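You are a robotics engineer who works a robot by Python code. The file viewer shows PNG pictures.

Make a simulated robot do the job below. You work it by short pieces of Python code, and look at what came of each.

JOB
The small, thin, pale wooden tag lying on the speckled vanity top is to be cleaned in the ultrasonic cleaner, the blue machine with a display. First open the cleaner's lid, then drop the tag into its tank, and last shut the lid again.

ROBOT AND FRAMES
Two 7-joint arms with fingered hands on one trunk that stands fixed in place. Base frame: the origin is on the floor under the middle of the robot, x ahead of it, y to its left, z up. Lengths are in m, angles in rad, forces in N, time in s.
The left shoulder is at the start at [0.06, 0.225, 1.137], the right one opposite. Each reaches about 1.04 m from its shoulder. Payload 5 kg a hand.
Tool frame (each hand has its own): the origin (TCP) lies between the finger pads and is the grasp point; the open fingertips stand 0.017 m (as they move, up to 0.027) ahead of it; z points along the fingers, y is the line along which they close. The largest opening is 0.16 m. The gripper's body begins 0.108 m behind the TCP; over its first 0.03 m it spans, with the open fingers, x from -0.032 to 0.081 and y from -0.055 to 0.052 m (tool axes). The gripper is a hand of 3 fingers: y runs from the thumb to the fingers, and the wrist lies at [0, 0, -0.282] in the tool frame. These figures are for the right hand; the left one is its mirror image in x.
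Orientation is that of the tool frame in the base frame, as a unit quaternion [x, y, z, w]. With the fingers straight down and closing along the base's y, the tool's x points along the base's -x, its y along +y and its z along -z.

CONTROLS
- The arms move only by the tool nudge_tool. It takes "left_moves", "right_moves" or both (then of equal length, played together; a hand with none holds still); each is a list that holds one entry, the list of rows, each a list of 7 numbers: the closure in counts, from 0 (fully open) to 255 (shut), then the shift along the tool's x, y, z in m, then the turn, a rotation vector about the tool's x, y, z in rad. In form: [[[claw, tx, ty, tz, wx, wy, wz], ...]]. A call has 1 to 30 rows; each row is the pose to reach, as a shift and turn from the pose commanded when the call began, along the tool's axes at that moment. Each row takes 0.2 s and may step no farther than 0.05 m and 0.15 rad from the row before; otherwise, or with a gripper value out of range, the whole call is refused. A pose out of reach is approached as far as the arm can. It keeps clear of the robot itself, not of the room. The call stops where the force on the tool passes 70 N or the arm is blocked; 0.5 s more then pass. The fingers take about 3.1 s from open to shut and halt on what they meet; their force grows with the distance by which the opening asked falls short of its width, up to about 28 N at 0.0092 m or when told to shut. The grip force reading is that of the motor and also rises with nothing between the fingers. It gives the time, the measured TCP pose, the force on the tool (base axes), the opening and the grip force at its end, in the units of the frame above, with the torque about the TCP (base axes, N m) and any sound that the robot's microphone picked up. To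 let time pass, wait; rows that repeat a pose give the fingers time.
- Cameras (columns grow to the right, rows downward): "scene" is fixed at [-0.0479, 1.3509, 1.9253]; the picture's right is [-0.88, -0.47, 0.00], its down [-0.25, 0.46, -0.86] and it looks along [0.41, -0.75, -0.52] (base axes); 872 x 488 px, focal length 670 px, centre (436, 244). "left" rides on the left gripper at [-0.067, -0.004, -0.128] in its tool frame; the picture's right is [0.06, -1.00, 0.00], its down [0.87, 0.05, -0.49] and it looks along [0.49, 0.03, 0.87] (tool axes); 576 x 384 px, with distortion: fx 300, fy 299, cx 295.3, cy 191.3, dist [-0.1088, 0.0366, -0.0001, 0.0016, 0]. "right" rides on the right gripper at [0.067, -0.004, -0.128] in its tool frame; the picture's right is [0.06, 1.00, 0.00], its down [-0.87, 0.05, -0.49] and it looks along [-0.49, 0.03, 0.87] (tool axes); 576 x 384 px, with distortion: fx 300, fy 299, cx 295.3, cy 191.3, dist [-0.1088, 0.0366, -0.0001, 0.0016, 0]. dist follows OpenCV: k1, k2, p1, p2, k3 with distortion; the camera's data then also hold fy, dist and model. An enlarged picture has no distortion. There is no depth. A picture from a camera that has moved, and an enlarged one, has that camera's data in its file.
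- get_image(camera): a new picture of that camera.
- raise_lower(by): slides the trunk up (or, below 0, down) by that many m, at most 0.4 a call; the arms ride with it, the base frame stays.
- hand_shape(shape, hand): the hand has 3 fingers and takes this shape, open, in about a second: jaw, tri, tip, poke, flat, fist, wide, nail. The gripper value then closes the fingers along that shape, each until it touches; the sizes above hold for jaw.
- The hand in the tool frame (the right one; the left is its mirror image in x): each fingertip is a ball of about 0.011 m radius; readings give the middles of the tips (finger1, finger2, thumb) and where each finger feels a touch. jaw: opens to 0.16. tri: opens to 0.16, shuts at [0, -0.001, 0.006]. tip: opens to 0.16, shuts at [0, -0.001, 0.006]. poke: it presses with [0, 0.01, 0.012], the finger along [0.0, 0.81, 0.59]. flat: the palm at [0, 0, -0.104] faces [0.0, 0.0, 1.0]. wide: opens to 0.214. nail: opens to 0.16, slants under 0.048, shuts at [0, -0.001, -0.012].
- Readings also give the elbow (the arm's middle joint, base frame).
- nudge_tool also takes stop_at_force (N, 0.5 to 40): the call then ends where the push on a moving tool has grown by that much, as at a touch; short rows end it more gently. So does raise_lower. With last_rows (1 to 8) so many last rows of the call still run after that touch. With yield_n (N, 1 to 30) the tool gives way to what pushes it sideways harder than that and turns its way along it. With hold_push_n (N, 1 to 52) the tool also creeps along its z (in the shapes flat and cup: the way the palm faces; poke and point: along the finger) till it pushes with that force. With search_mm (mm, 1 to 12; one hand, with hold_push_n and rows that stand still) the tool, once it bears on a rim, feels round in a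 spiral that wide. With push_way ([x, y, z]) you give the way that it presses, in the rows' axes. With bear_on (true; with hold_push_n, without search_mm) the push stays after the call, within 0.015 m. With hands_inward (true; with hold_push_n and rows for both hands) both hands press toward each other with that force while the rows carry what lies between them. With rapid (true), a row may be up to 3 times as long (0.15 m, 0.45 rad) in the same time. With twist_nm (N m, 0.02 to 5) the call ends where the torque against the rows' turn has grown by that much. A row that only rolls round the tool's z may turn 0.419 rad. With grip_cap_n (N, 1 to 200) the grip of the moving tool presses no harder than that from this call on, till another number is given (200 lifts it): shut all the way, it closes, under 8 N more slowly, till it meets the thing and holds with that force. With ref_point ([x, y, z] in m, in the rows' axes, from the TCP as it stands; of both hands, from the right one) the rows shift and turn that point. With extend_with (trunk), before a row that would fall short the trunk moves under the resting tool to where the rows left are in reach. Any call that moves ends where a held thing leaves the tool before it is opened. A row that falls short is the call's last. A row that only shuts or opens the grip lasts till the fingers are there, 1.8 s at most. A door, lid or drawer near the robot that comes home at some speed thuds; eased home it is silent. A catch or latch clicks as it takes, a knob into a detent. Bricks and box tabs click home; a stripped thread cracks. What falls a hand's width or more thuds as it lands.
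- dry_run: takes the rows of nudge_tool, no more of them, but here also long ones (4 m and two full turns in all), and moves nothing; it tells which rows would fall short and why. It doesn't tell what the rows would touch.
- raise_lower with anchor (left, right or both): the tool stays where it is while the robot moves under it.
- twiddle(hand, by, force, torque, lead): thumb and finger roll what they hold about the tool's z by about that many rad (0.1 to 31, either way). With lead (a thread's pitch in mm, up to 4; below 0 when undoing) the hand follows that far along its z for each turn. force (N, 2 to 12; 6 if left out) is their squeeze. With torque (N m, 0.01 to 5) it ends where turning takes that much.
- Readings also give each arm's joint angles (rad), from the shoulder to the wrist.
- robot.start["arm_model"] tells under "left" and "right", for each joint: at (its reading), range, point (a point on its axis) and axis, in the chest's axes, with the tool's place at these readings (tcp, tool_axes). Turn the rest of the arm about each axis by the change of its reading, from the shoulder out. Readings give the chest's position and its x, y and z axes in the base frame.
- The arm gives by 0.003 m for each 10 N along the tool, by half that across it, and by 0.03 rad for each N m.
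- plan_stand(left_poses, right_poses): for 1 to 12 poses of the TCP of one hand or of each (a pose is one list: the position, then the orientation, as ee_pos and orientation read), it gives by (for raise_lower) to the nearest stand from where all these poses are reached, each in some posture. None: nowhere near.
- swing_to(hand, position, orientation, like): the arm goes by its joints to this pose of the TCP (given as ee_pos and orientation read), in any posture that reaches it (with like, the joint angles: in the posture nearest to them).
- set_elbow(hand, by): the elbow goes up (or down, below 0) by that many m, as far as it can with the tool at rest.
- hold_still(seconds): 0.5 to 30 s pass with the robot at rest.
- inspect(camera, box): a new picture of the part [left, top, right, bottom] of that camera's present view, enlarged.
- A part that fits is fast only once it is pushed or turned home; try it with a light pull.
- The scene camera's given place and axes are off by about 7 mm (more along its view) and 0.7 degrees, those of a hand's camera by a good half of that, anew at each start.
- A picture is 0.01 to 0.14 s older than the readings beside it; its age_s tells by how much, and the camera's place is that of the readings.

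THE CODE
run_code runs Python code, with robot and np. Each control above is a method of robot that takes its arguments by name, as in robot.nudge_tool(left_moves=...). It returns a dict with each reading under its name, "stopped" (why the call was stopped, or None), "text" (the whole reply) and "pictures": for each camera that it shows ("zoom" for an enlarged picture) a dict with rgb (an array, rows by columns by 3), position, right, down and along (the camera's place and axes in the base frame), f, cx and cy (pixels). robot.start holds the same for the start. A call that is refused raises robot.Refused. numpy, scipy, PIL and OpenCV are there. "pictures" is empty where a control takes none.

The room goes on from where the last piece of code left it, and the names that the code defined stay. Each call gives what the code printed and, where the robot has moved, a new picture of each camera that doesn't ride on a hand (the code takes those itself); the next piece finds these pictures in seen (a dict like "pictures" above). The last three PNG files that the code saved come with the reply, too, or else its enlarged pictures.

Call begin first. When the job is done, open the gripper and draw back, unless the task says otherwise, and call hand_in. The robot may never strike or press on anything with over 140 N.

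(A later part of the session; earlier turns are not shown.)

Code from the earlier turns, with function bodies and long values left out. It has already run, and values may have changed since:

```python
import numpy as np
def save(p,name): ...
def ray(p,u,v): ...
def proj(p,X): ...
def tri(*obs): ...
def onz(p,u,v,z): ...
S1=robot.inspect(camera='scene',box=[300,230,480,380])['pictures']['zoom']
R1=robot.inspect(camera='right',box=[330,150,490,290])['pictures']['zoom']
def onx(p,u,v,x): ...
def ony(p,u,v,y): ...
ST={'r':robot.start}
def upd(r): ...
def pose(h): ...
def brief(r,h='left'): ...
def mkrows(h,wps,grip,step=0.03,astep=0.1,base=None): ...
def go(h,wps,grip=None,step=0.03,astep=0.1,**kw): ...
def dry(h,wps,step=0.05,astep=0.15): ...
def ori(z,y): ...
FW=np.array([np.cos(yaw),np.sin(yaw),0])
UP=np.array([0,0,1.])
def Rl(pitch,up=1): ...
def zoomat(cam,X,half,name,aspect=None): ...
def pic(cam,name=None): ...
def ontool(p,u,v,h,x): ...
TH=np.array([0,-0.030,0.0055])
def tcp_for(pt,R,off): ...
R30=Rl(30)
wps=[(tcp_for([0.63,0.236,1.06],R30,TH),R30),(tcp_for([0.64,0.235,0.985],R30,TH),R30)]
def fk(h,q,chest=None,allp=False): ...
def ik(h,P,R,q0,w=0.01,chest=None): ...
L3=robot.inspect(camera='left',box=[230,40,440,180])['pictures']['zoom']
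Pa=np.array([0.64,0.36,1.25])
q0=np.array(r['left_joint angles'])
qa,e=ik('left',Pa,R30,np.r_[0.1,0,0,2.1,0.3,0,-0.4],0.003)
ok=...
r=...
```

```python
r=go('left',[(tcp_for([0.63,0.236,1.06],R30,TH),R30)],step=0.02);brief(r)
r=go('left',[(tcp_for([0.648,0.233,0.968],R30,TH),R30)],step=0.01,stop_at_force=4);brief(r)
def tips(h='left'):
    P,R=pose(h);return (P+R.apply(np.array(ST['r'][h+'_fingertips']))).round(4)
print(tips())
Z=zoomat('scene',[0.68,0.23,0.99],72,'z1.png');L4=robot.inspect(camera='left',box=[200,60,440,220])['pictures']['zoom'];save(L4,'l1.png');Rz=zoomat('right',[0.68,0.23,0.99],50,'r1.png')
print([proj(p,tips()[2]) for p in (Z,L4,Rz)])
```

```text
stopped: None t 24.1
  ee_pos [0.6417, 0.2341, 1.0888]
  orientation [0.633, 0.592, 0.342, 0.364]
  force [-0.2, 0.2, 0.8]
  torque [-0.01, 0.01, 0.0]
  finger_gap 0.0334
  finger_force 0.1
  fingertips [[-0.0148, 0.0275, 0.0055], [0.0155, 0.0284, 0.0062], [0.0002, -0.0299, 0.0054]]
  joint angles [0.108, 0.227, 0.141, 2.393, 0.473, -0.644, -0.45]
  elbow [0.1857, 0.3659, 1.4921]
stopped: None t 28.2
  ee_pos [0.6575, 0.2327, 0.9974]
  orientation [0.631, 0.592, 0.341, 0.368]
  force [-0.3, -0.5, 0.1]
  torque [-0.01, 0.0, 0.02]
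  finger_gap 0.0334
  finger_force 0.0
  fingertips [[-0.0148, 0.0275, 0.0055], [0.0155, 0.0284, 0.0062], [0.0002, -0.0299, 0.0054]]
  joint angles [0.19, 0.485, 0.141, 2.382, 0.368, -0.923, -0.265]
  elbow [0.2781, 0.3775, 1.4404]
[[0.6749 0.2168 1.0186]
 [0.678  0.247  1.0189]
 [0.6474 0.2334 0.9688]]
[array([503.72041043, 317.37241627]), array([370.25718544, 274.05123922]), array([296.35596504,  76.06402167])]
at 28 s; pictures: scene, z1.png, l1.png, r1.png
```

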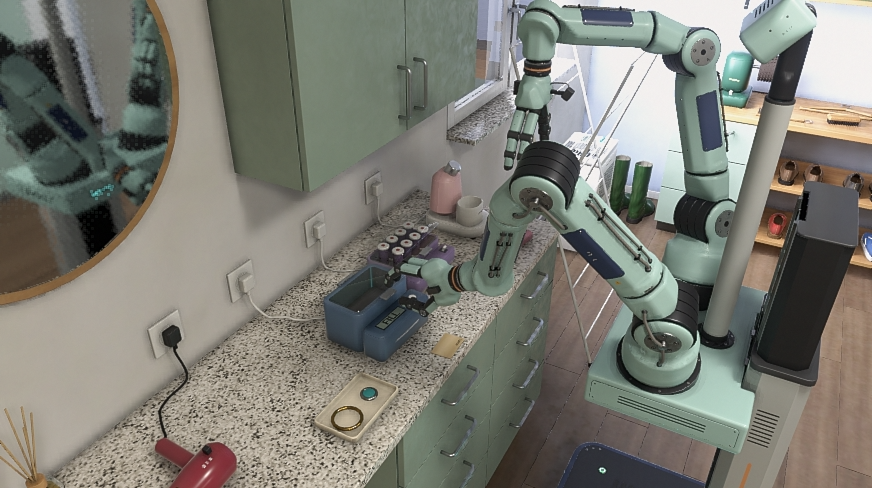

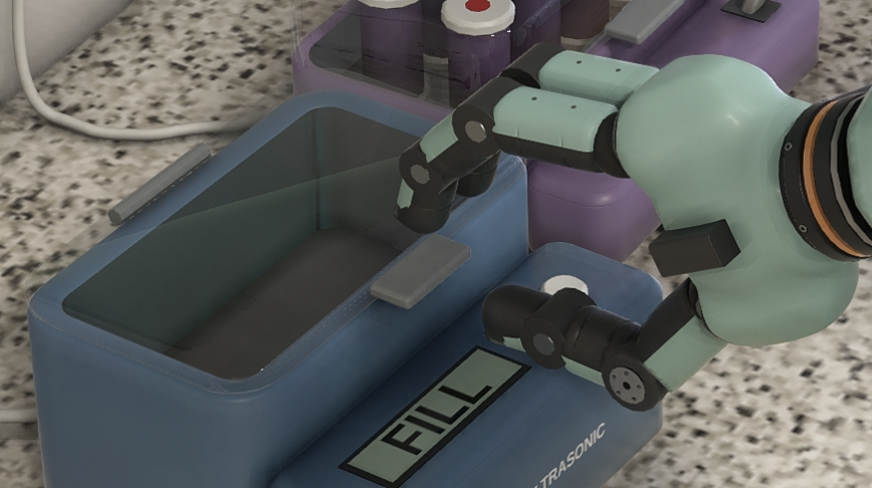

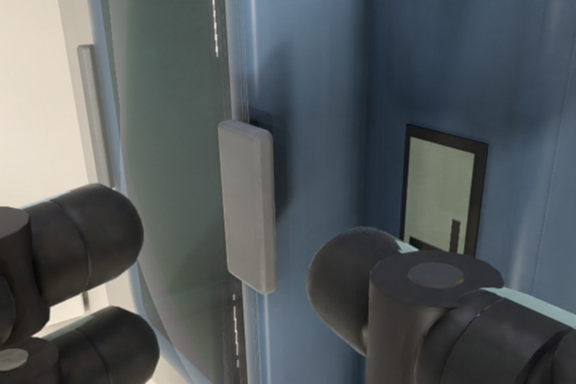

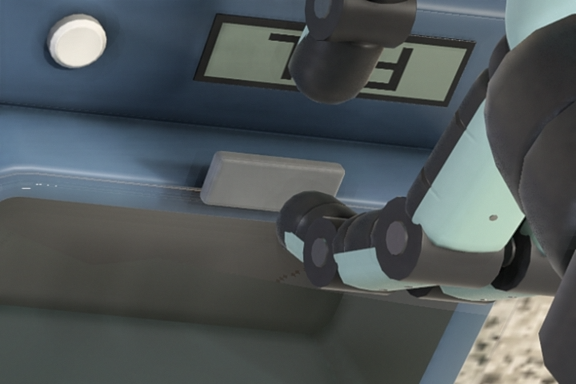

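```python
print('thumb',tri((Z,509,312),(Rz,325,69)),tri((Z,509,312),(L4,358,278)),tri((Z,509,312),(L4,358,278),(Rz,325,69)),tips()[2])
for n,a,b,c in [('fr',(470,249),(223,157),(259,133)),('fl',(408,300),(345,170),(264,289)),('br',(434,236),(201,198),(219,124)),('bl',(371,286),None,(227,269))]:
    print(n,tri((Z,*a),(Rz,*b)) if b else None,tri((Z,*a),(L4,*c)))
print('wall corner', tri((Z,527,165),(L4,250,0)))
```

```text
thumb (array([0.641 , 0.2384, 0.9761]), [0.0009, 0.0009]) (array([0.6457, 0.2329, 0.9725]), [0.0008, 0.0008]) (array([0.6428, 0.2355, 0.9747]), [0.0007, 0.0041, 0.0039]) [0.6474 0.2334 0.9688]
fr (array([0.6751, 0.2122, 0.9792]), [0.0008, 0.0008]) (array([0.6792, 0.2067, 0.9749]), [0.0001, 0.0001])
fl (array([0.6779, 0.2546, 0.9795]), [0.0011, 0.0011]) (array([0.6835, 0.2476, 0.9739]), [0.0, 0.0])
br (array([0.6935, 0.2098, 0.9777]), [0.0011, 0.0011]) (array([0.6965, 0.2066, 0.9757]), [0.0, 0.0])
bl None (array([0.7013, 0.2473, 0.9748]), [0.0001, 0.0001])
wall corner (array([0.6673, 0.1756, 0.9915]), [0.0088, 0.0088])
at 28 s; pictures: none, as the robot has not moved
```

```python
r=go('left',[(tcp_for([0.655,0.230,0.951],R30,TH),R30),(tcp_for([0.678,0.228,0.951],R30,TH),R30)],step=0.004,stop_at_force=2.5);brief(r)
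print(tips());print(r['text'])
Z=zoomat('scene',[0.68,0.23,0.99],72,'z1.png');L5=robot.inspect(camera='left',box=[200,60,440,220])['pictures']['zoom'];save(L5,'l1.png');Rz=zoomat('right',[0.68,0.23,0.99],50,'r1.png')
```

```text
stopped: None t 30.8
  ee_pos [0.6879, 0.2275, 0.9779]
  orientation [0.631, 0.594, 0.343, 0.363]
  force [0.5, -1.2, 0.7]
  torque [-0.02, 0.0, -0.01]
  finger_gap 0.0334
  finger_force 0.0
  fingertips [[-0.0148, 0.0275, 0.0055], [0.0155, 0.0284, 0.0062], [0.0002, -0.0299, 0.0054]]
  joint angles [0.162, 0.571, 0.126, 2.288, 0.396, -0.915, -0.29]
  elbow [0.3075, 0.367, 1.4236]
[[0.7055 0.2116 0.9989]
 [0.7084 0.2418 0.9994]
 [0.6776 0.2284 0.9493]]
clock: 30.8
left_ee_pos: [0.6879, 0.2275, 0.9779]
left_orientation: [0.631, 0.594, 0.343, 0.363]
left_force: [0.5, -1.2, 0.7]
left_torque: [-0.02, 0.0, -0.01]
left_finger_gap: 0.0334
left_finger_force: 0.0
left_shape: jaw
left_fingertips: [[-0.0148, 0.0275, 0.0055], [0.0155, 0.0284, 0.0062], [0.0002, -0.0299, 0.0054]]
left_joint angles: [0.162, 0.571, 0.126, 2.288, 0.396, -0.915, -0.29]
left_elbow: [0.3075, 0.367, 1.4236]
right_ee_pos: [0.4492, -0.0157, 1.3082]
right_orientation: [0.0, 1.0, 0.0, 0.001]
right_force: [-0.5, -0.2, 0.6]
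right_torque: [0.0, -0.01, -0.01]
right_finger_gap: 0.1602
right_finger_force: 0.0
right_shape: jaw
right_fingertips: [[0.0149, 0.0903, 0.007], [-0.0151, 0.0894, 0.0067], [0.0007, -0.0922, 0.0045]]
right_joint angles: [-0.89, 0.34, -0.22, 1.379, -0.874, 2.026, -1.564]
right_elbow: [0.1734, -0.2308, 1.5238]
left joints allow a turn about the tool's z of: [4.014, -4.887]
trunk travel left (down, up): [-0.525, 0.065]
chest position: [0.0008, 0.0001, 1.1357]
chest axes: [[1.0, 0.0, -0.0002], [0.0, 1.0, -0.0001], [0.0002, 0.0001, 1.0]]
at 31 s; pictures: scene, z1.png, l1.png, r1.png
```

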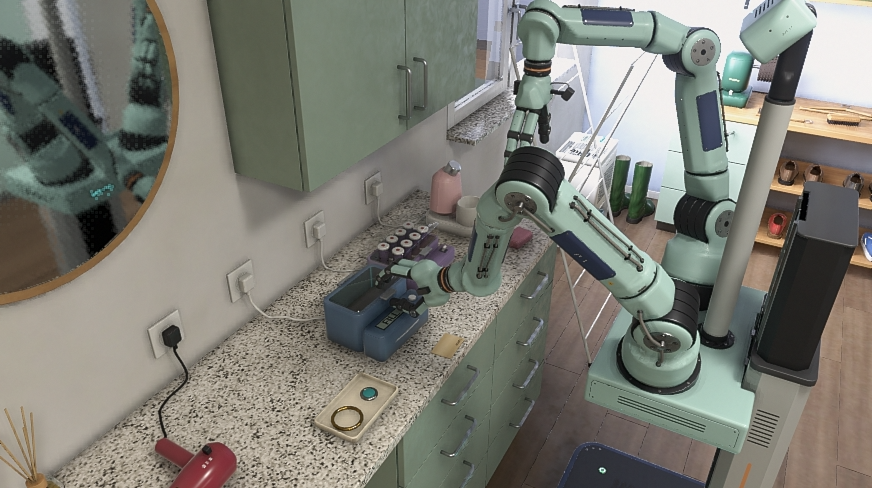

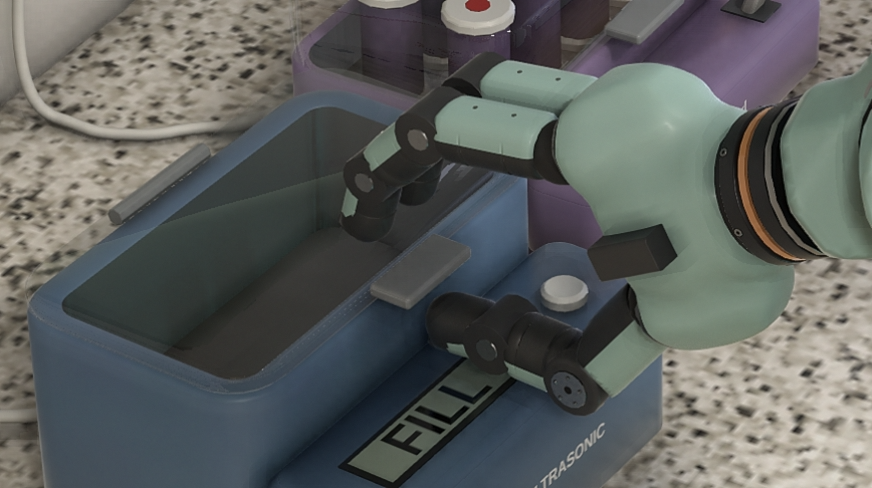

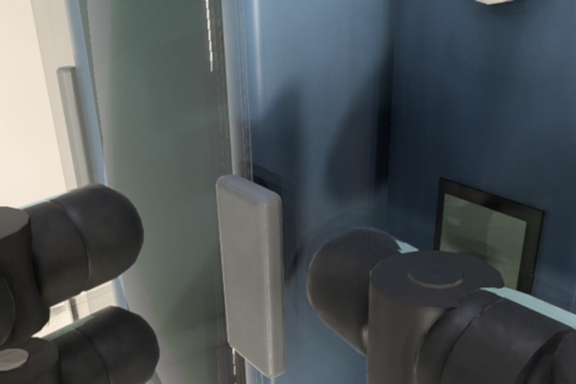

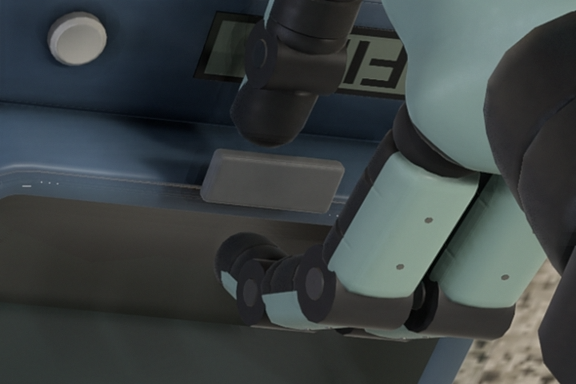

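```python
r=go('left',[(tcp_for([0.687,0.228,0.953],R30,TH),R30)],step=0.0015,stop_at_force=2);brief(r)
print(tips());print([l for l in r['text'].split('\n') if 'touch' in l or 'feel' in l])
Z=zoomat('scene',[0.68,0.23,0.99],72,'z1.png');L5=robot.inspect(camera='left',box=[200,60,440,260])['pictures']['zoom'];save(L5,'l1.png');Rz=zoomat('right',[0.68,0.23,0.99],50,'r1.png')
```

```text
stopped: None t 32.7
  ee_pos [0.6977, 0.2257, 0.9826]
  orientation [0.633, 0.591, 0.342, 0.364]
  force [-1.5, 0.3, -0.5]
  torque [0.03, 0.01, -0.01]
  finger_gap 0.0348
  finger_force 0.0
  fingertips [[-0.0148, 0.0275, 0.0055], [0.0155, 0.0284, 0.0062], [-0.0001, -0.029, 0.0044]]
  joint angles [0.159, 0.569, 0.124, 2.258, 0.382, -0.874, -0.305]
  elbow [0.3042, 0.3656, 1.4241]
  left_touch [None, None, [-0.0008, -0.0205, -0.0035]]
[[0.7152 0.2096 1.0036]
 [0.7183 0.2398 1.0041]
 [0.687  0.2264 0.9553]]
['left_touch: [-, -, [-0.0008, -0.0205, -0.0035]]']
at 33 s; pictures: scene, z1.png, l1.png, r1.png
```

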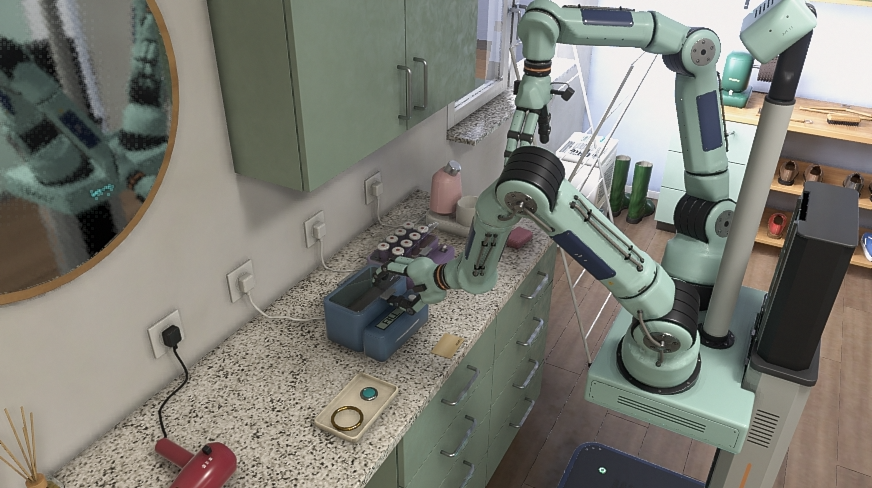

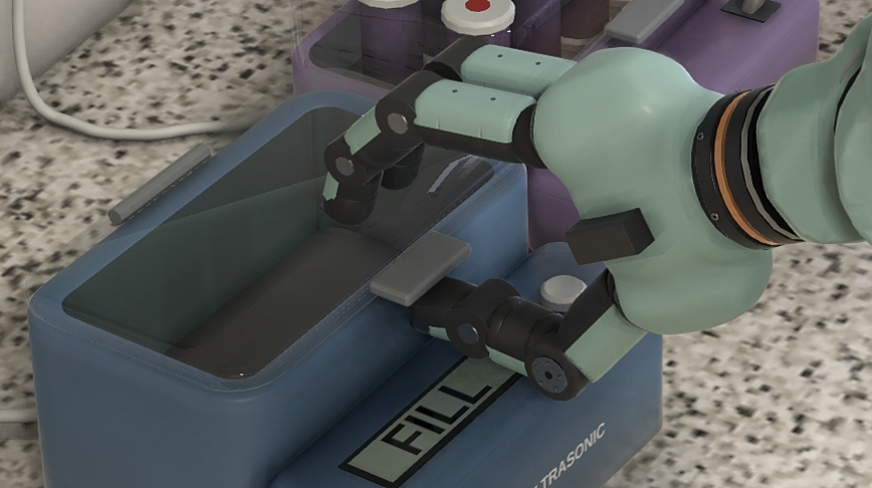

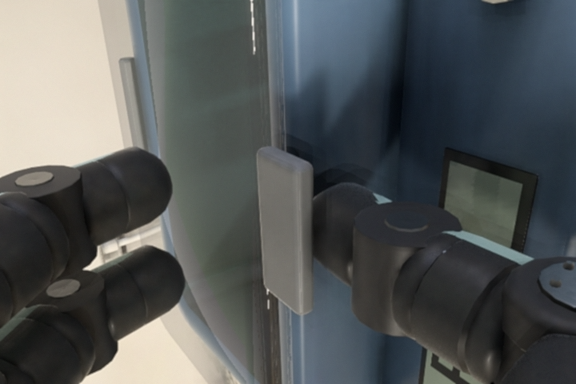

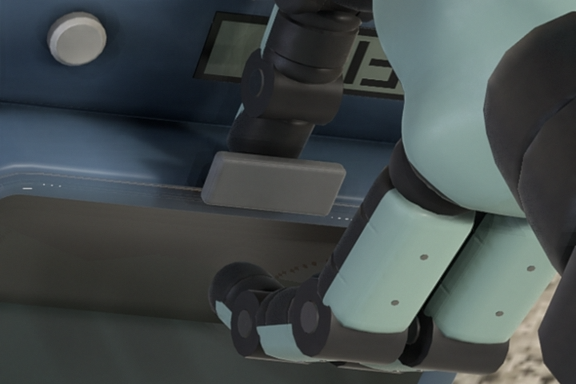

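```python
H=np.array([0.824,0.218,0.967])
def pl(x,z):  # point on the mid plane of the cleaner
    return np.array([x,0.2275-(x-0.687)*0.065,z])
def arc(th,rad,nrm):
    a=np.radians(th)
    return H+rad*(-FW*np.cos(a)+UP*np.sin(a))+nrm*(FW*np.sin(a)+UP*np.cos(a))
w=[(tcp_for(pl(x,z),R30,TH),R30) for x,z in [(0.686,0.957),(0.686,0.966),(0.6875,0.972),(0.6905,0.978),(0.695,0.984)]]
for th in (18,24,30,35): w.append((tcp_for(arc(th,0.127,-0.012),R30,TH),R30)); print(arc(th,0.127,-0.012).round(3))
r=go('left',w,step=0.004,stop_at_force=7);brief(r);print(tips())
Z=zoomat('scene',[0.72,0.23,1.01],80,'z1.png');pic('left');Rz=zoomat('right',[0.72,0.23,1.0],80,'r1.png')
```

```text
[0.7   0.226 0.995]
[0.703 0.226 1.008]
[0.708 0.226 1.02 ]
[0.713 0.225 1.03 ]
stopped: None t 37.9
  ee_pos [0.7229, 0.2264, 1.0591]
  orientation [0.632, 0.593, 0.342, 0.364]
  force [-0.2, -0.1, 0.6]
  torque [0.01, -0.02, -0.02]
  finger_gap 0.0338
  finger_force 0.0
  fingertips [[-0.0148, 0.0275, 0.0055], [0.0155, 0.0284, 0.0062], [-0.0001, -0.029, 0.0044]]
  joint angles [0.056, 0.435, 0.082, 2.162, 0.461, -0.616, -0.463]
  elbow [0.2646, 0.3517, 1.464]
  left_touch [None, None, [0.0001, -0.0181, 0.0059]]
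[[0.7405 0.2104 1.0801]
 [0.7434 0.2406 1.0806]
 [0.7122 0.227  1.0318]]
at 38 s; pictures: scene, z1.png, left.png, r1.png
```

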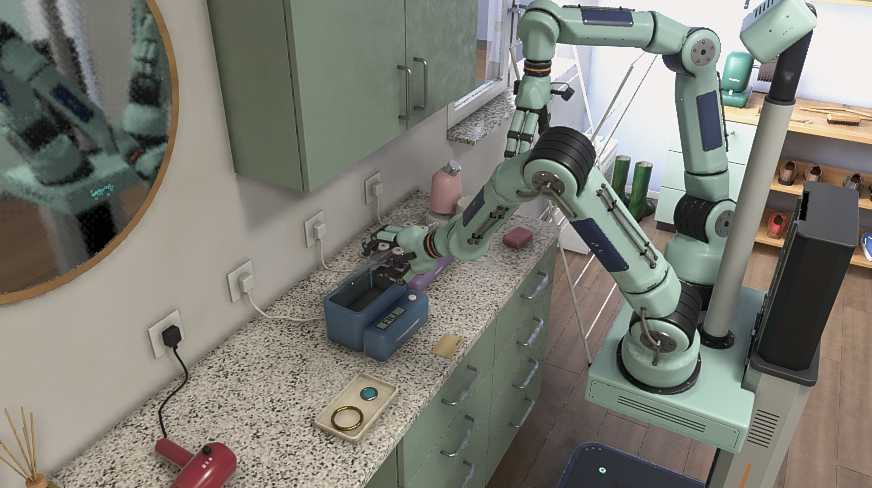

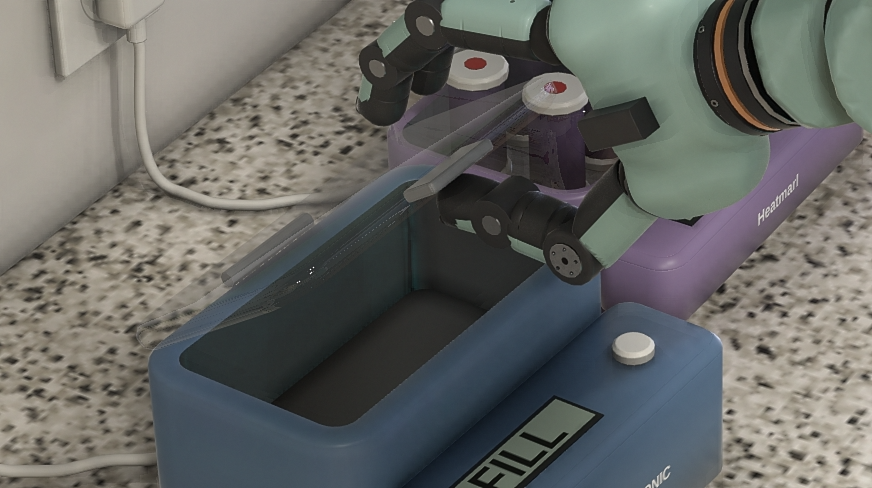

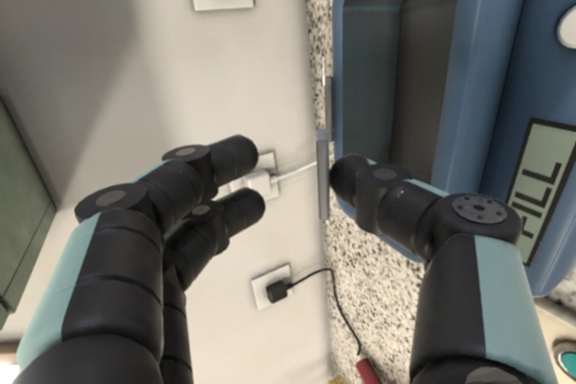

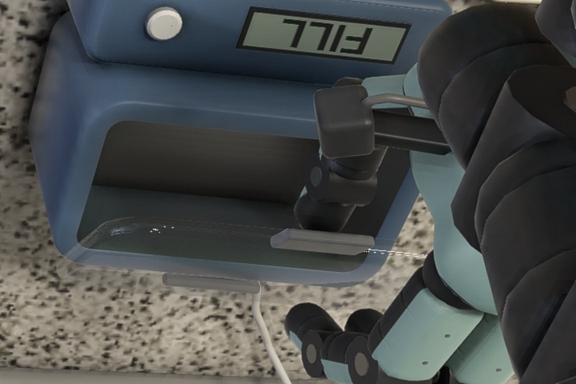

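```python
r=go('left',[(tcp_for(arc(31,0.125,-0.012),R30,TH),R30)],step=0.003);r=upd(robot.hold_still(seconds=1));print(r.get('left_touch'),r['left_force'])
pic('left','l0.png')
def lidwp(th,rad,p,nrm=-0.012):
    R=Rl(p);return (tcp_for(arc(th,rad,nrm),R,TH),R)
w=[lidwp(th,np.interp(th,[35,75],[0.124,0.108]),np.interp(th,[35,75],[30,45])) for th in np.arange(35,76,4)]
r=go('left',w,step=0.006,stop_at_force=6);brief(r);print(tips())
Z=zoomat('scene',[0.76,0.23,1.05],90,'z1.png');pic('left')
```

```text
None [-0.2, -0.1, 0.3]
stopped: None t 45.0
  ee_pos [0.8015, 0.2207, 1.094]
  orientation [0.675, 0.631, 0.261, 0.279]
  force [0.9, 0.3, -0.4]
  torque [0.0, -0.02, 0.01]
  finger_gap 0.0336
  finger_force 0.0
  fingertips [[-0.0148, 0.0275, 0.0055], [0.0155, 0.0284, 0.0062], [-0.0001, -0.029, 0.0044]]
  joint angles [-0.681, 0.7, -0.888, 1.672, 0.876, 0.307, -0.984]
  elbow [0.2949, 0.1805, 1.4628]
[[0.8238 0.2044 1.1095]
 [0.827  0.2345 1.1097]
 [0.7841 0.2218 1.0704]]
at 45 s; pictures: scene, l0.png, z1.png, left.png
```

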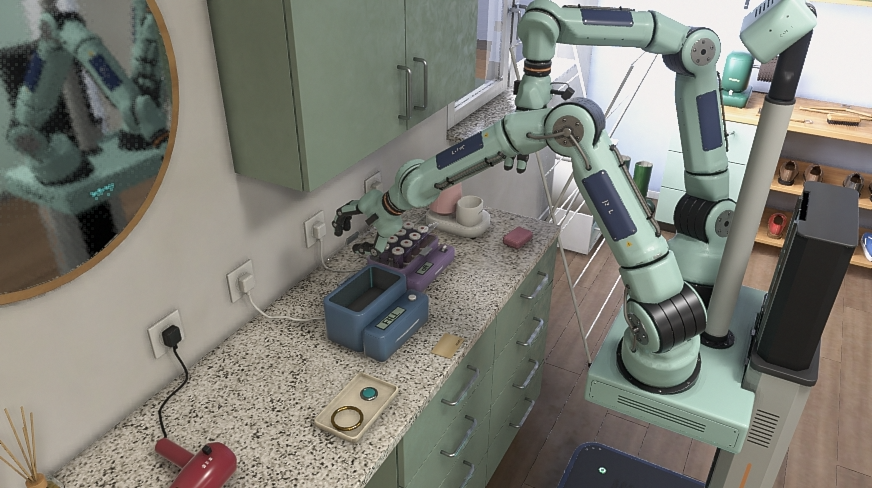

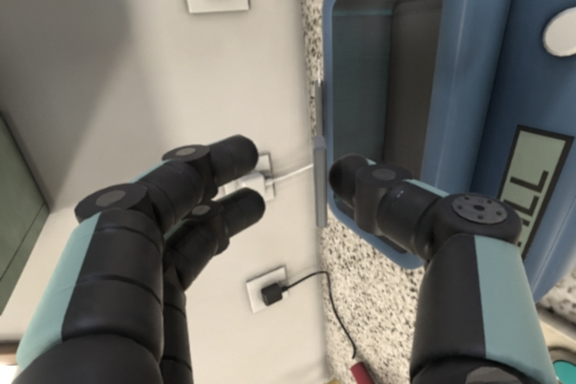

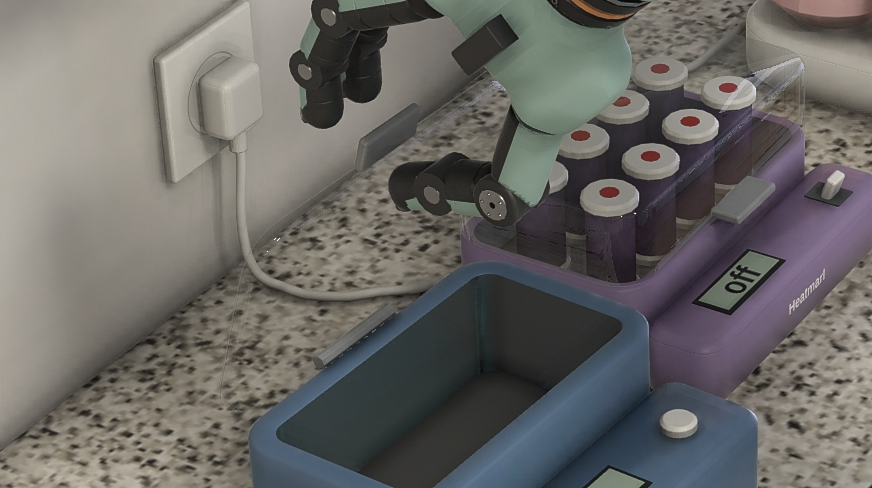

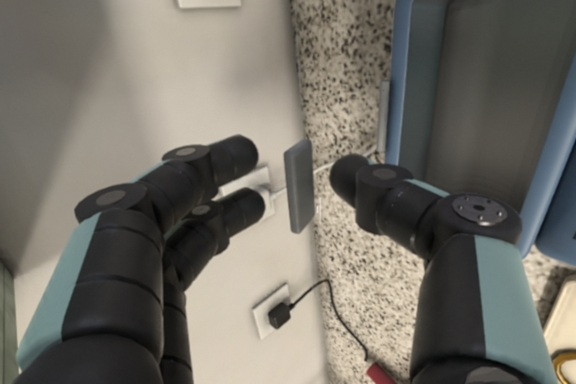

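```python
w=[lidwp(th,0.108,45) for th in np.arange(77,96,2)]
r=go('left',w,step=0.004,stop_at_force=2.5);brief(r);print(tips())
Z=zoomat('scene',[0.78,0.23,1.03],100,'z1.png');Lp=pic('left')
```

```text
stopped: None t 47.6
  ee_pos [0.8393, 0.2162, 1.0997]
  orientation [0.675, 0.632, 0.261, 0.279]
  force [0.2, 0.1, 0.0]
  torque [-0.01, 0.0, 0.02]
  finger_gap 0.034
  finger_force 0.0
  fingertips [[-0.0148, 0.0275, 0.0055], [0.0155, 0.0284, 0.0062], [-0.0001, -0.029, 0.0044]]
  joint angles [-0.653, 0.798, -0.927, 1.517, 0.822, 0.419, -0.918]
  elbow [0.3185, 0.1666, 1.4392]
[[0.8616 0.1999 1.1152]
 [0.8648 0.2301 1.1153]
 [0.8219 0.2172 1.0761]]
at 48 s; pictures: scene, z1.png, left.png
```

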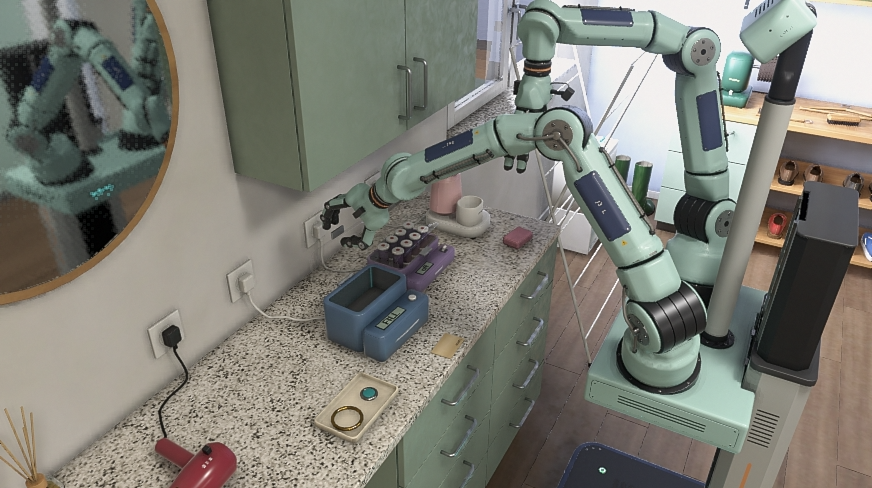

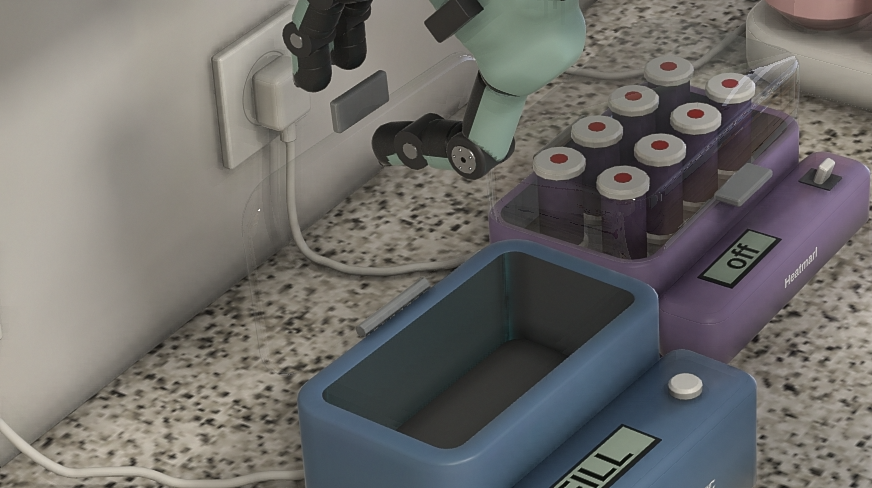

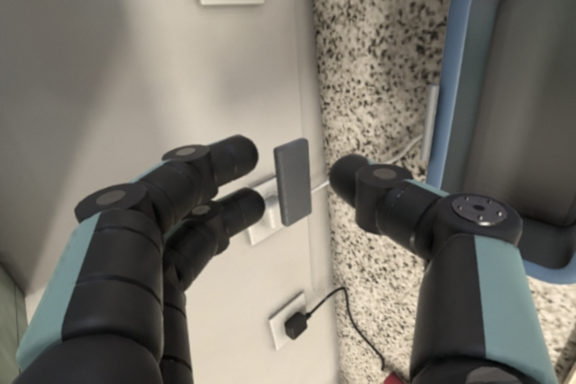

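```python
w=[lidwp(th,0.11,45) for th in np.arange(96,102.1,1)]
r=go('left',w,step=0.003,stop_at_force=1.8);brief(r);print(tips())
Z=zoomat('scene',[0.78,0.23,1.03],100,'z1.png');Lp=pic('left')
```

```text
stopped: None t 49.8
  ee_pos [0.8521, 0.2159, 1.1027]
  orientation [0.675, 0.631, 0.261, 0.279]
  force [-0.2, -0.5, 0.0]
  torque [-0.02, 0.02, -0.02]
  finger_gap 0.034
  finger_force 0.2
  fingertips [[-0.0148, 0.0275, 0.0055], [0.0155, 0.0284, 0.0062], [-0.0001, -0.029, 0.0044]]
  joint angles [-0.639, 0.829, -0.939, 1.457, 0.801, 0.459, -0.894]
  elbow [0.3287, 0.1601, 1.432]
[[0.8744 0.1996 1.1182]
 [0.8776 0.2297 1.1184]
 [0.8347 0.217  1.0791]]
at 50 s; pictures: scene, z1.png, left.png
```

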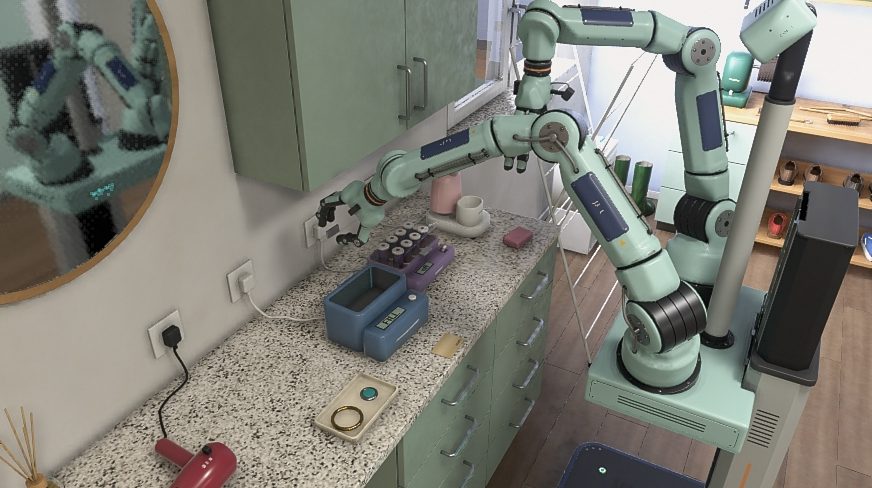

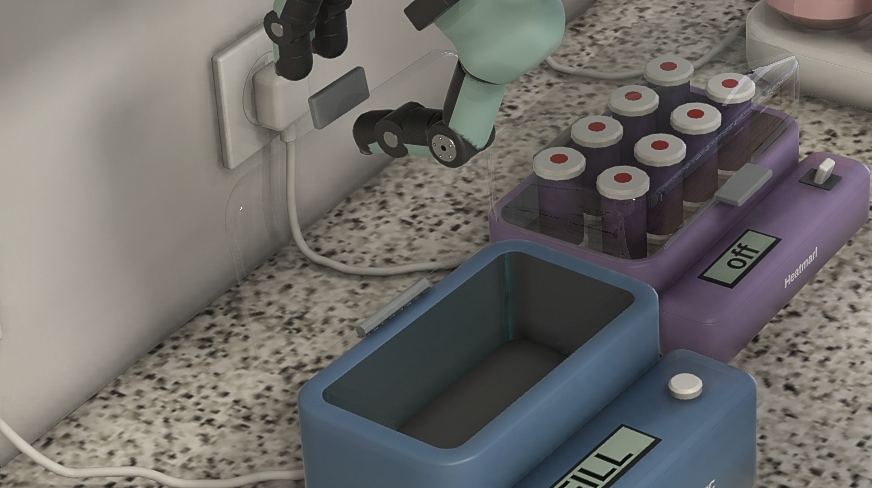

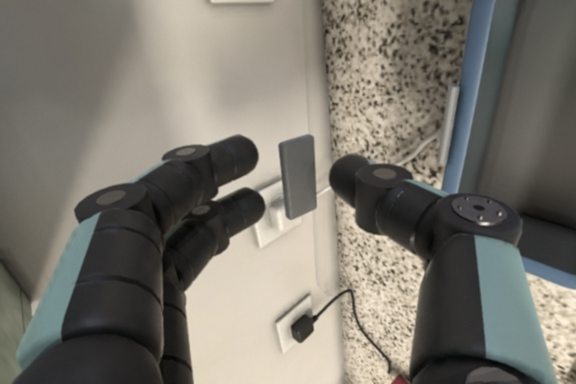

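```python
P,R=pose('left')
r=go('left',[(P+[-0.008,0,0.018],R),(P+[-0.04,0.002,0.04],R),(P+[-0.12,0.005,0.04],R)],step=0.008,stop_at_force=4);brief(r)
wp=[([0.62,0.22,1.10],Rl(65)),([0.54,0.20,0.96],Rl(90))]
print(dry('left',wp))
Zopen=zoomat('scene',[0.78,0.23,1.03],100,'z1.png');Lopen=pic('left')
```

```text
stopped: None t 55.7
  ee_pos [0.7317, 0.2218, 1.1421]
  orientation [0.674, 0.631, 0.262, 0.28]
  force [-1.2, 0.3, 0.0]
  torque [0.01, -0.05, 0.01]
  finger_gap 0.034
  finger_force 0.1
  fingertips [[-0.0148, 0.0275, 0.0055], [0.0155, 0.0284, 0.0062], [-0.0001, -0.029, 0.0044]]
  joint angles [-0.941, 0.55, -1.094, 1.862, 0.761, 0.307, -0.904]
  elbow [0.2195, 0.1863, 1.5009]
every row is in reach
left fingertips at the last pose, as now bent (base frame): [[0.567, 0.182, 0.954], [0.569, 0.212, 0.954], [0.511, 0.2, 0.955]]
at 56 s; pictures: scene, z1.png, left.png
```

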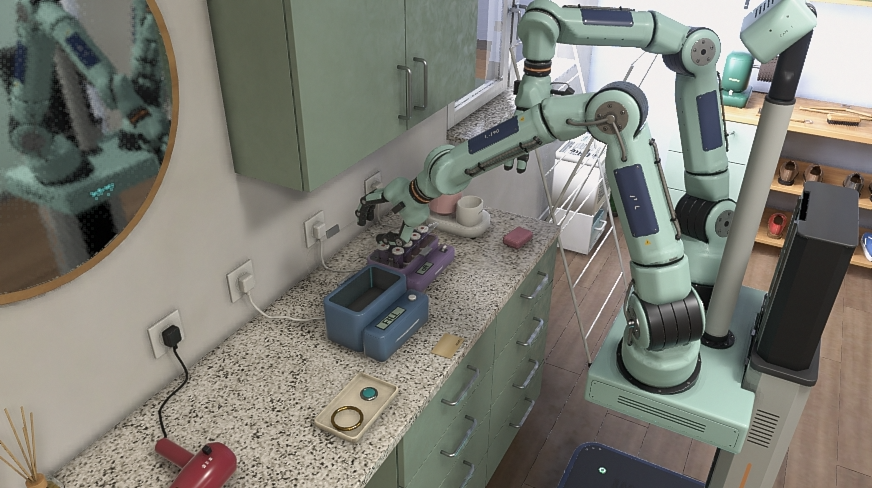

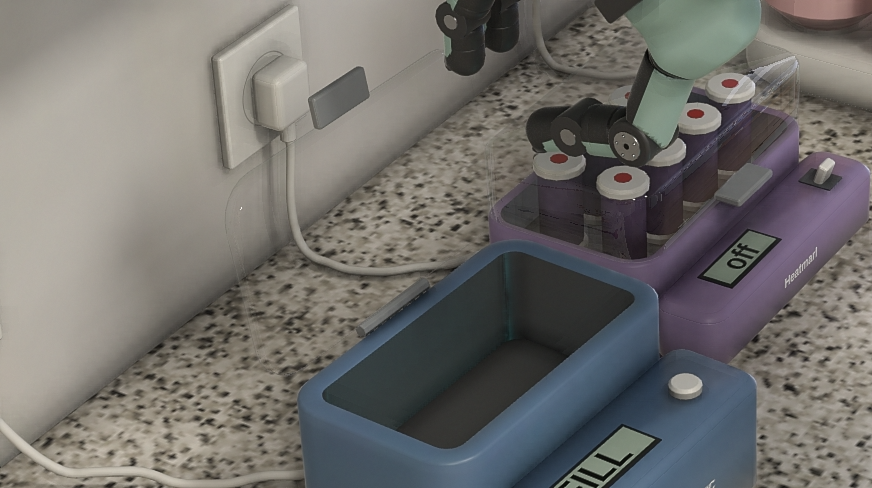

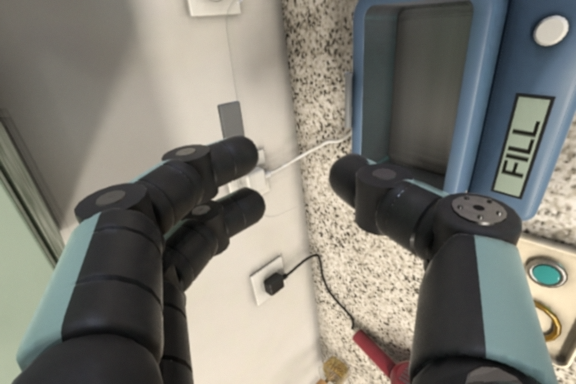

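```python
r=go('left',[([0.62,0.24,1.10],Rl(65)),([0.53,0.245,0.97],Rl(80))],grip=120,step=0.02,astep=0.06);brief(r)
La=pic('left','l0.png')
Za=zoomat('scene',[0.53,0.2,0.86],72,'z1.png')
Laz=zoomat('left',[0.53,0.2,0.85],110,'l1.png')
```

```text
stopped: None t 59.2
  ee_pos [0.5302, 0.2421, 0.9699]
  orientation [0.726, 0.682, 0.06, 0.062]
  force [-0.5, -0.9, 0.3]
  torque [0.04, 0.02, 0.0]
  finger_gap 0.0853
  finger_force 0.0
  fingertips [[-0.0152, 0.0525, 0.007], [0.0149, 0.0525, 0.0065], [0.0004, -0.0539, 0.0059]]
  joint angles [-0.981, 0.71, -1.239, 2.131, 0.469, 0.693, -0.876]
  elbow [0.2445, 0.1321, 1.4859]
at 59 s; pictures: scene, l0.png, z1.png, l1.png
```

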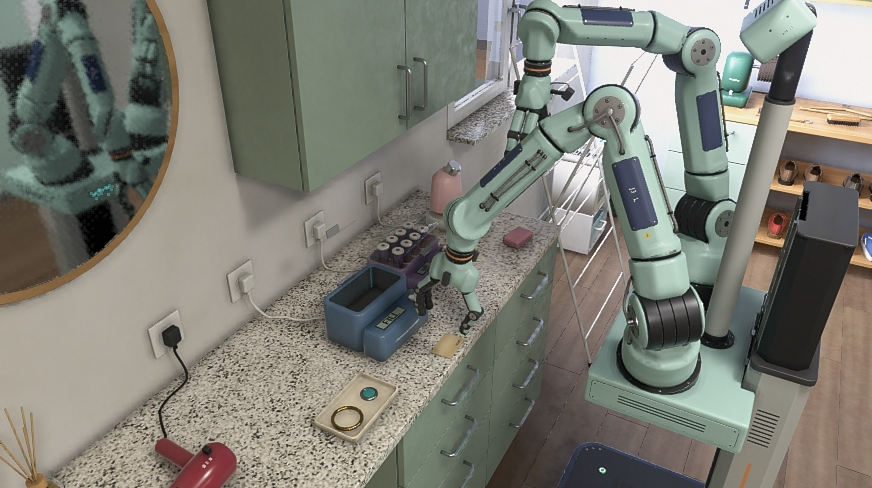

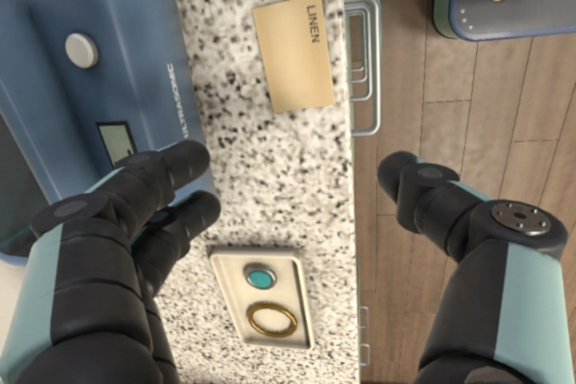

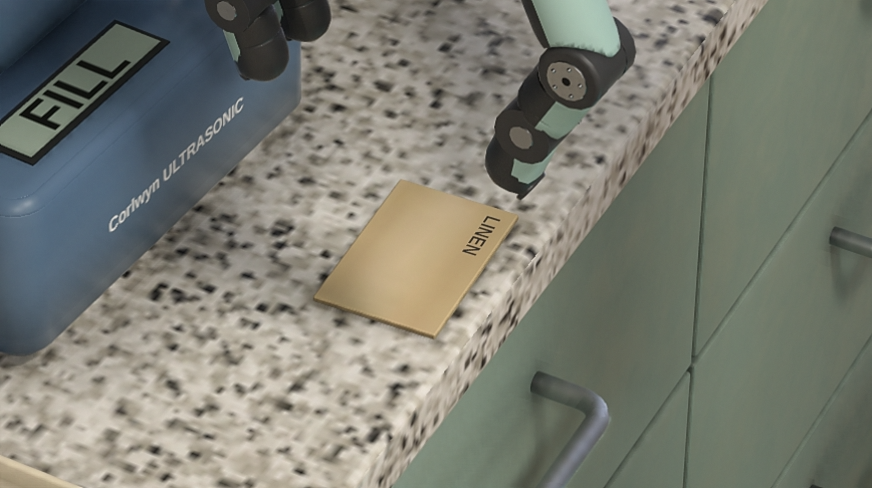

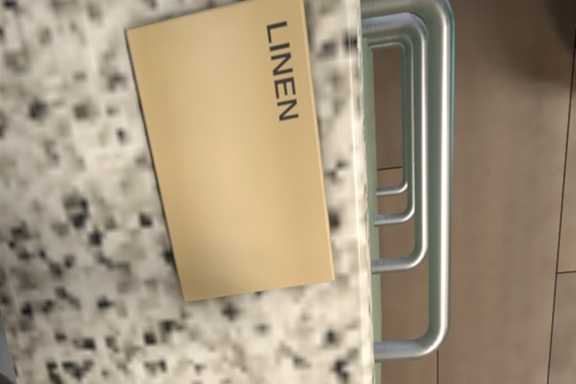

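```python
r=go('left',[([0.52,0.175,0.93],Rl(80))],step=0.02,astep=0.06);brief(r)
Lb=pic('left','l0.png')
Lbz=zoomat('left',[0.53,0.2,0.85],130,'l1.png')
```

```text
stopped: None t 60.5
  ee_pos [0.5212, 0.1782, 0.9299]
  orientation [0.726, 0.682, 0.061, 0.062]
  force [0.1, 0.6, -0.4]
  torque [0.01, -0.01, -0.01]
  finger_gap 0.0853
  finger_force 0.0
  fingertips [[-0.0152, 0.0525, 0.007], [0.0149, 0.0525, 0.0065], [0.0004, -0.0539, 0.0059]]
  joint angles [-1.019, 0.798, -1.115, 2.183, 0.628, 0.579, -0.81]
  elbow [0.2484, 0.0971, 1.4703]
at 61 s; pictures: scene, l0.png, l1.png
```

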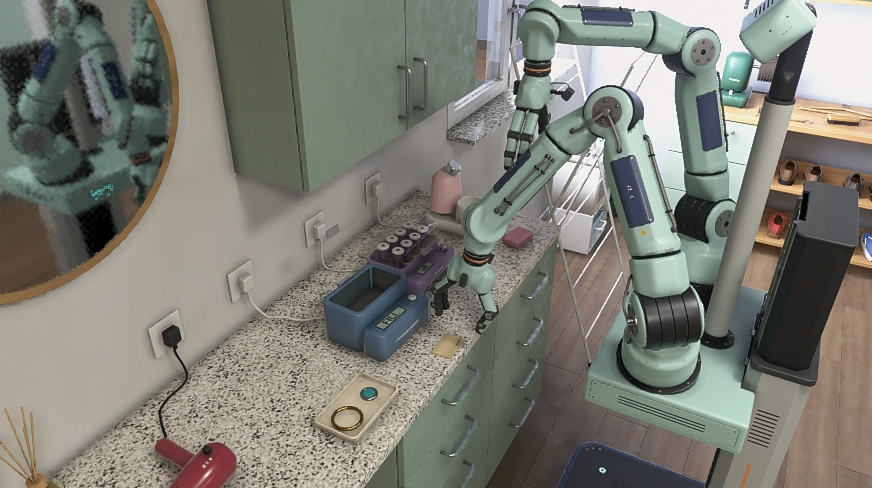

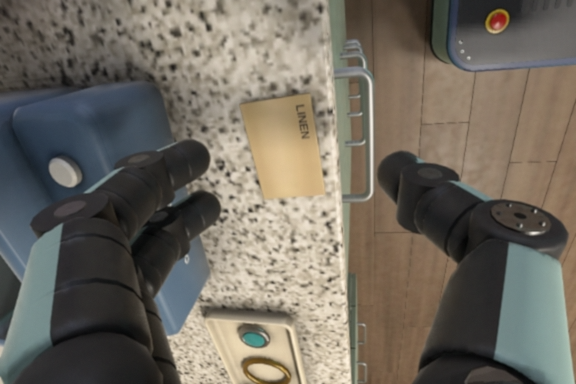

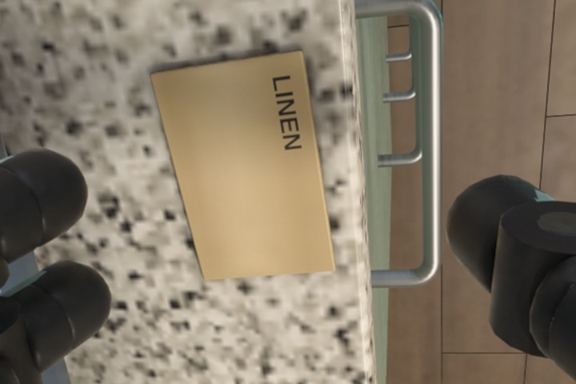

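```python
print('fl',tri((Laz,334,279),(Lbz,333,270)),tri((Laz,334,279),(Lbz,333,270),(Za,435,334)))
print('bl',tri((Laz,186,301),(Lbz,204,279)),tri((Laz,186,301),(Lbz,204,279),(Za,314,296)))
print('br',tri((Laz,128,31),(Lbz,152,73)),tri((Laz,128,31),(Lbz,152,73),(Za,401,179)))
for z in (0.845,0.85):
    print([onz(Lbz,u,v,z) for u,v in [(302,51),(333,270),(204,279),(152,73)]])
    print('edge',[onz(Lbz,u,v,z) for u,v in [(342,0),(355,0),(364,380),(374,380)]])
print('handle',tri((Laz,438,349),(Lbz,431,277)),tri((Za,598,405),(Lbz,427,10)))
print('thumb pred',proj(Lbz,tips()[2]),proj(Lbz,tips()[0]),proj(Lbz,tips()[1]))
```

```text
fl (array([0.5189, 0.2378, 0.8367]), [0.0001, 0.0001]) (array([0.5167, 0.234 , 0.8448]), [0.0025, 0.0013, 0.0029])
bl (array([0.5727, 0.2414, 0.8361]), [0.0001, 0.0001]) (array([0.5689, 0.2372, 0.8456]), [0.002, 0.0013, 0.0013])
br (array([0.5778, 0.1571, 0.8341]), [0.0004, 0.0004]) (array([0.5722, 0.1558, 0.8476]), [0.0029, 0.0014, 0.0019])
[array([0.5215, 0.1522, 0.845 ]), array([0.5177, 0.233 , 0.845 ]), array([0.5692, 0.2361, 0.845 ]), array([0.573 , 0.1549, 0.845 ])]
edge [array([0.5078, 0.1384, 0.845 ]), array([0.5039, 0.1388, 0.845 ]), array([0.5088, 0.286 , 0.845 ]), array([0.5047, 0.2859, 0.845 ])]
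[array([0.5207, 0.1513, 0.85  ]), array([0.517 , 0.2301, 0.85  ]), array([0.5673, 0.2331, 0.85  ]), array([0.571 , 0.1539, 0.85  ])]
edge [array([0.5073, 0.1377, 0.85  ]), array([0.5035, 0.1381, 0.85  ]), array([0.5083, 0.2818, 0.85  ]), array([0.5043, 0.2817, 0.85  ])]
handle (array([0.4784, 0.2964, 0.7452]), [0.0003, 0.0003]) (array([0.4778, 0.1555, 0.7614]), [0.0025, 0.0025])
thumb pred [497.67685612 227.0383388 ] [ 27.97970339 187.61702983] [ 56.92775982 301.53163133]
at 61 s; pictures: none, as the robot has not moved
```

```python
def Rg(pitch,yw=0):
    a=np.radians(pitch);b=np.radians(yw);F=np.array([np.cos(b),np.sin(b),0])
    return ori(F*np.cos(a)-UP*np.sin(a),F*np.sin(a)+UP*np.cos(a))
for p in (25,30,35,40):
  for yw in (0,-15,-30):
    poses=[[x,0.195,z]+Rg(p,yw).as_quat().tolist() for x,z in [(0.495,0.847),(0.46,0.85),(0.48,0.90)]]
    t=robot.plan_stand(left_poses=poses)['text']
    q,e=ik('left',np.array([0.48,0.195,0.85]),Rg(p,yw),np.array([0.5,0.6,0.5,2.3,0.4,-1.2,-0.3]),0.002,chest=[0,0,1.195])
    print(p,yw,t.replace('\n',' ')[:100],q.round(2),round(e,4))
```

```text
25 0 by: -0.5 [ 0.94  1.51  0.41  2.57  0.31 -2.17 -0.45] 0.0103
25 -15 by: -0.5 [ 0.81  1.24  0.18  2.57 -0.06 -1.77 -0.42] 0.0048
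25 -30 by: -0.4 [ 0.76  1.07  0.05  2.5  -0.47 -1.4  -0.39] 0.0
30 0 by: -0.4 [ 0.89  1.46  0.45  2.57  0.43 -2.11 -0.44] 0.0203
30 -15 by: -0.4 [ 0.77  1.18  0.2   2.57  0.   -1.66 -0.43] 0.0142
30 -30 by: -0.4 [ 0.74  1.01  0.09  2.53 -0.39 -1.3  -0.44] 0.0
35 0 by: -0.4 [ 0.75  1.35  0.44  2.57  0.59 -2.04 -0.33] 0.0269
35 -15 by: -0.4 [ 0.69  1.1   0.2   2.57  0.08 -1.54 -0.41] 0.0205
35 -30 by: -0.4 [ 0.7   0.96  0.12  2.55 -0.3  -1.2  -0.49] 0.0
40 0 by: -0.4 [ 0.52  1.19  0.35  2.57  0.7  -1.84 -0.19] 0.0289
40 -15 by: -0.4 [ 0.58  1.02  0.18  2.57  0.16 -1.4  -0.39] 0.0227
40 -30 by: -0.3 [ 0.66  0.9   0.15  2.56 -0.2  -1.09 -0.54] 0.0
at 61 s; pictures: scene
```

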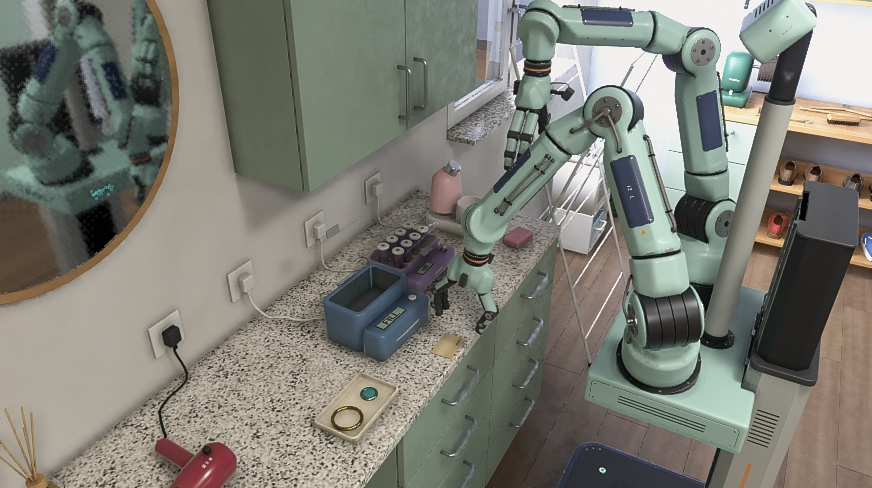

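```python
for h,yws in (('right',(0,15,30,45)),('left',(-30,-45,-60,30))):
 for p in (25,35,45):
  out=[]
  for yw in yws:
    poses=[[x,0.195,z]+Rg(p,yw).as_quat().tolist() for x,z in [(0.495,0.847),(0.475,0.85),(0.49,0.90)]]
    t=robot.plan_stand(**{h+'_poses':poses})['text']
    out.append((yw,t.replace('\n',' ')[:60]))
  print(h,p,out)
```

```text
right 25 [(0, 'by: -0.1'), (15, 'by: -0.1'), (30, 'by: 0.0'), (45, 'by: 0.0')]
right 35 [(0, 'by: 0.0'), (15, 'by: 0.0'), (30, 'by: 0.0'), (45, 'by: 0.0')]
right 45 [(0, 'by: 0.0'), (15, 'by: 0.0'), (30, 'by: 0.0'), (45, 'by: 0.0')]
left 25 [(-30, 'by: -0.4'), (-45, 'by: 0.0'), (-60, 'by: 0.0'), (30, 'by: -0.4')]
left 35 [(-30, 'by: -0.4'), (-45, 'by: 0.0'), (-60, 'by: 0.0'), (30, 'by: -0.3')]
left 45 [(-30, 'by: -0.3'), (-45, 'by: 0.0'), (-60, 'by: 0.0'), (30, 'by: -0.2')]
at 61 s; pictures: scene
```

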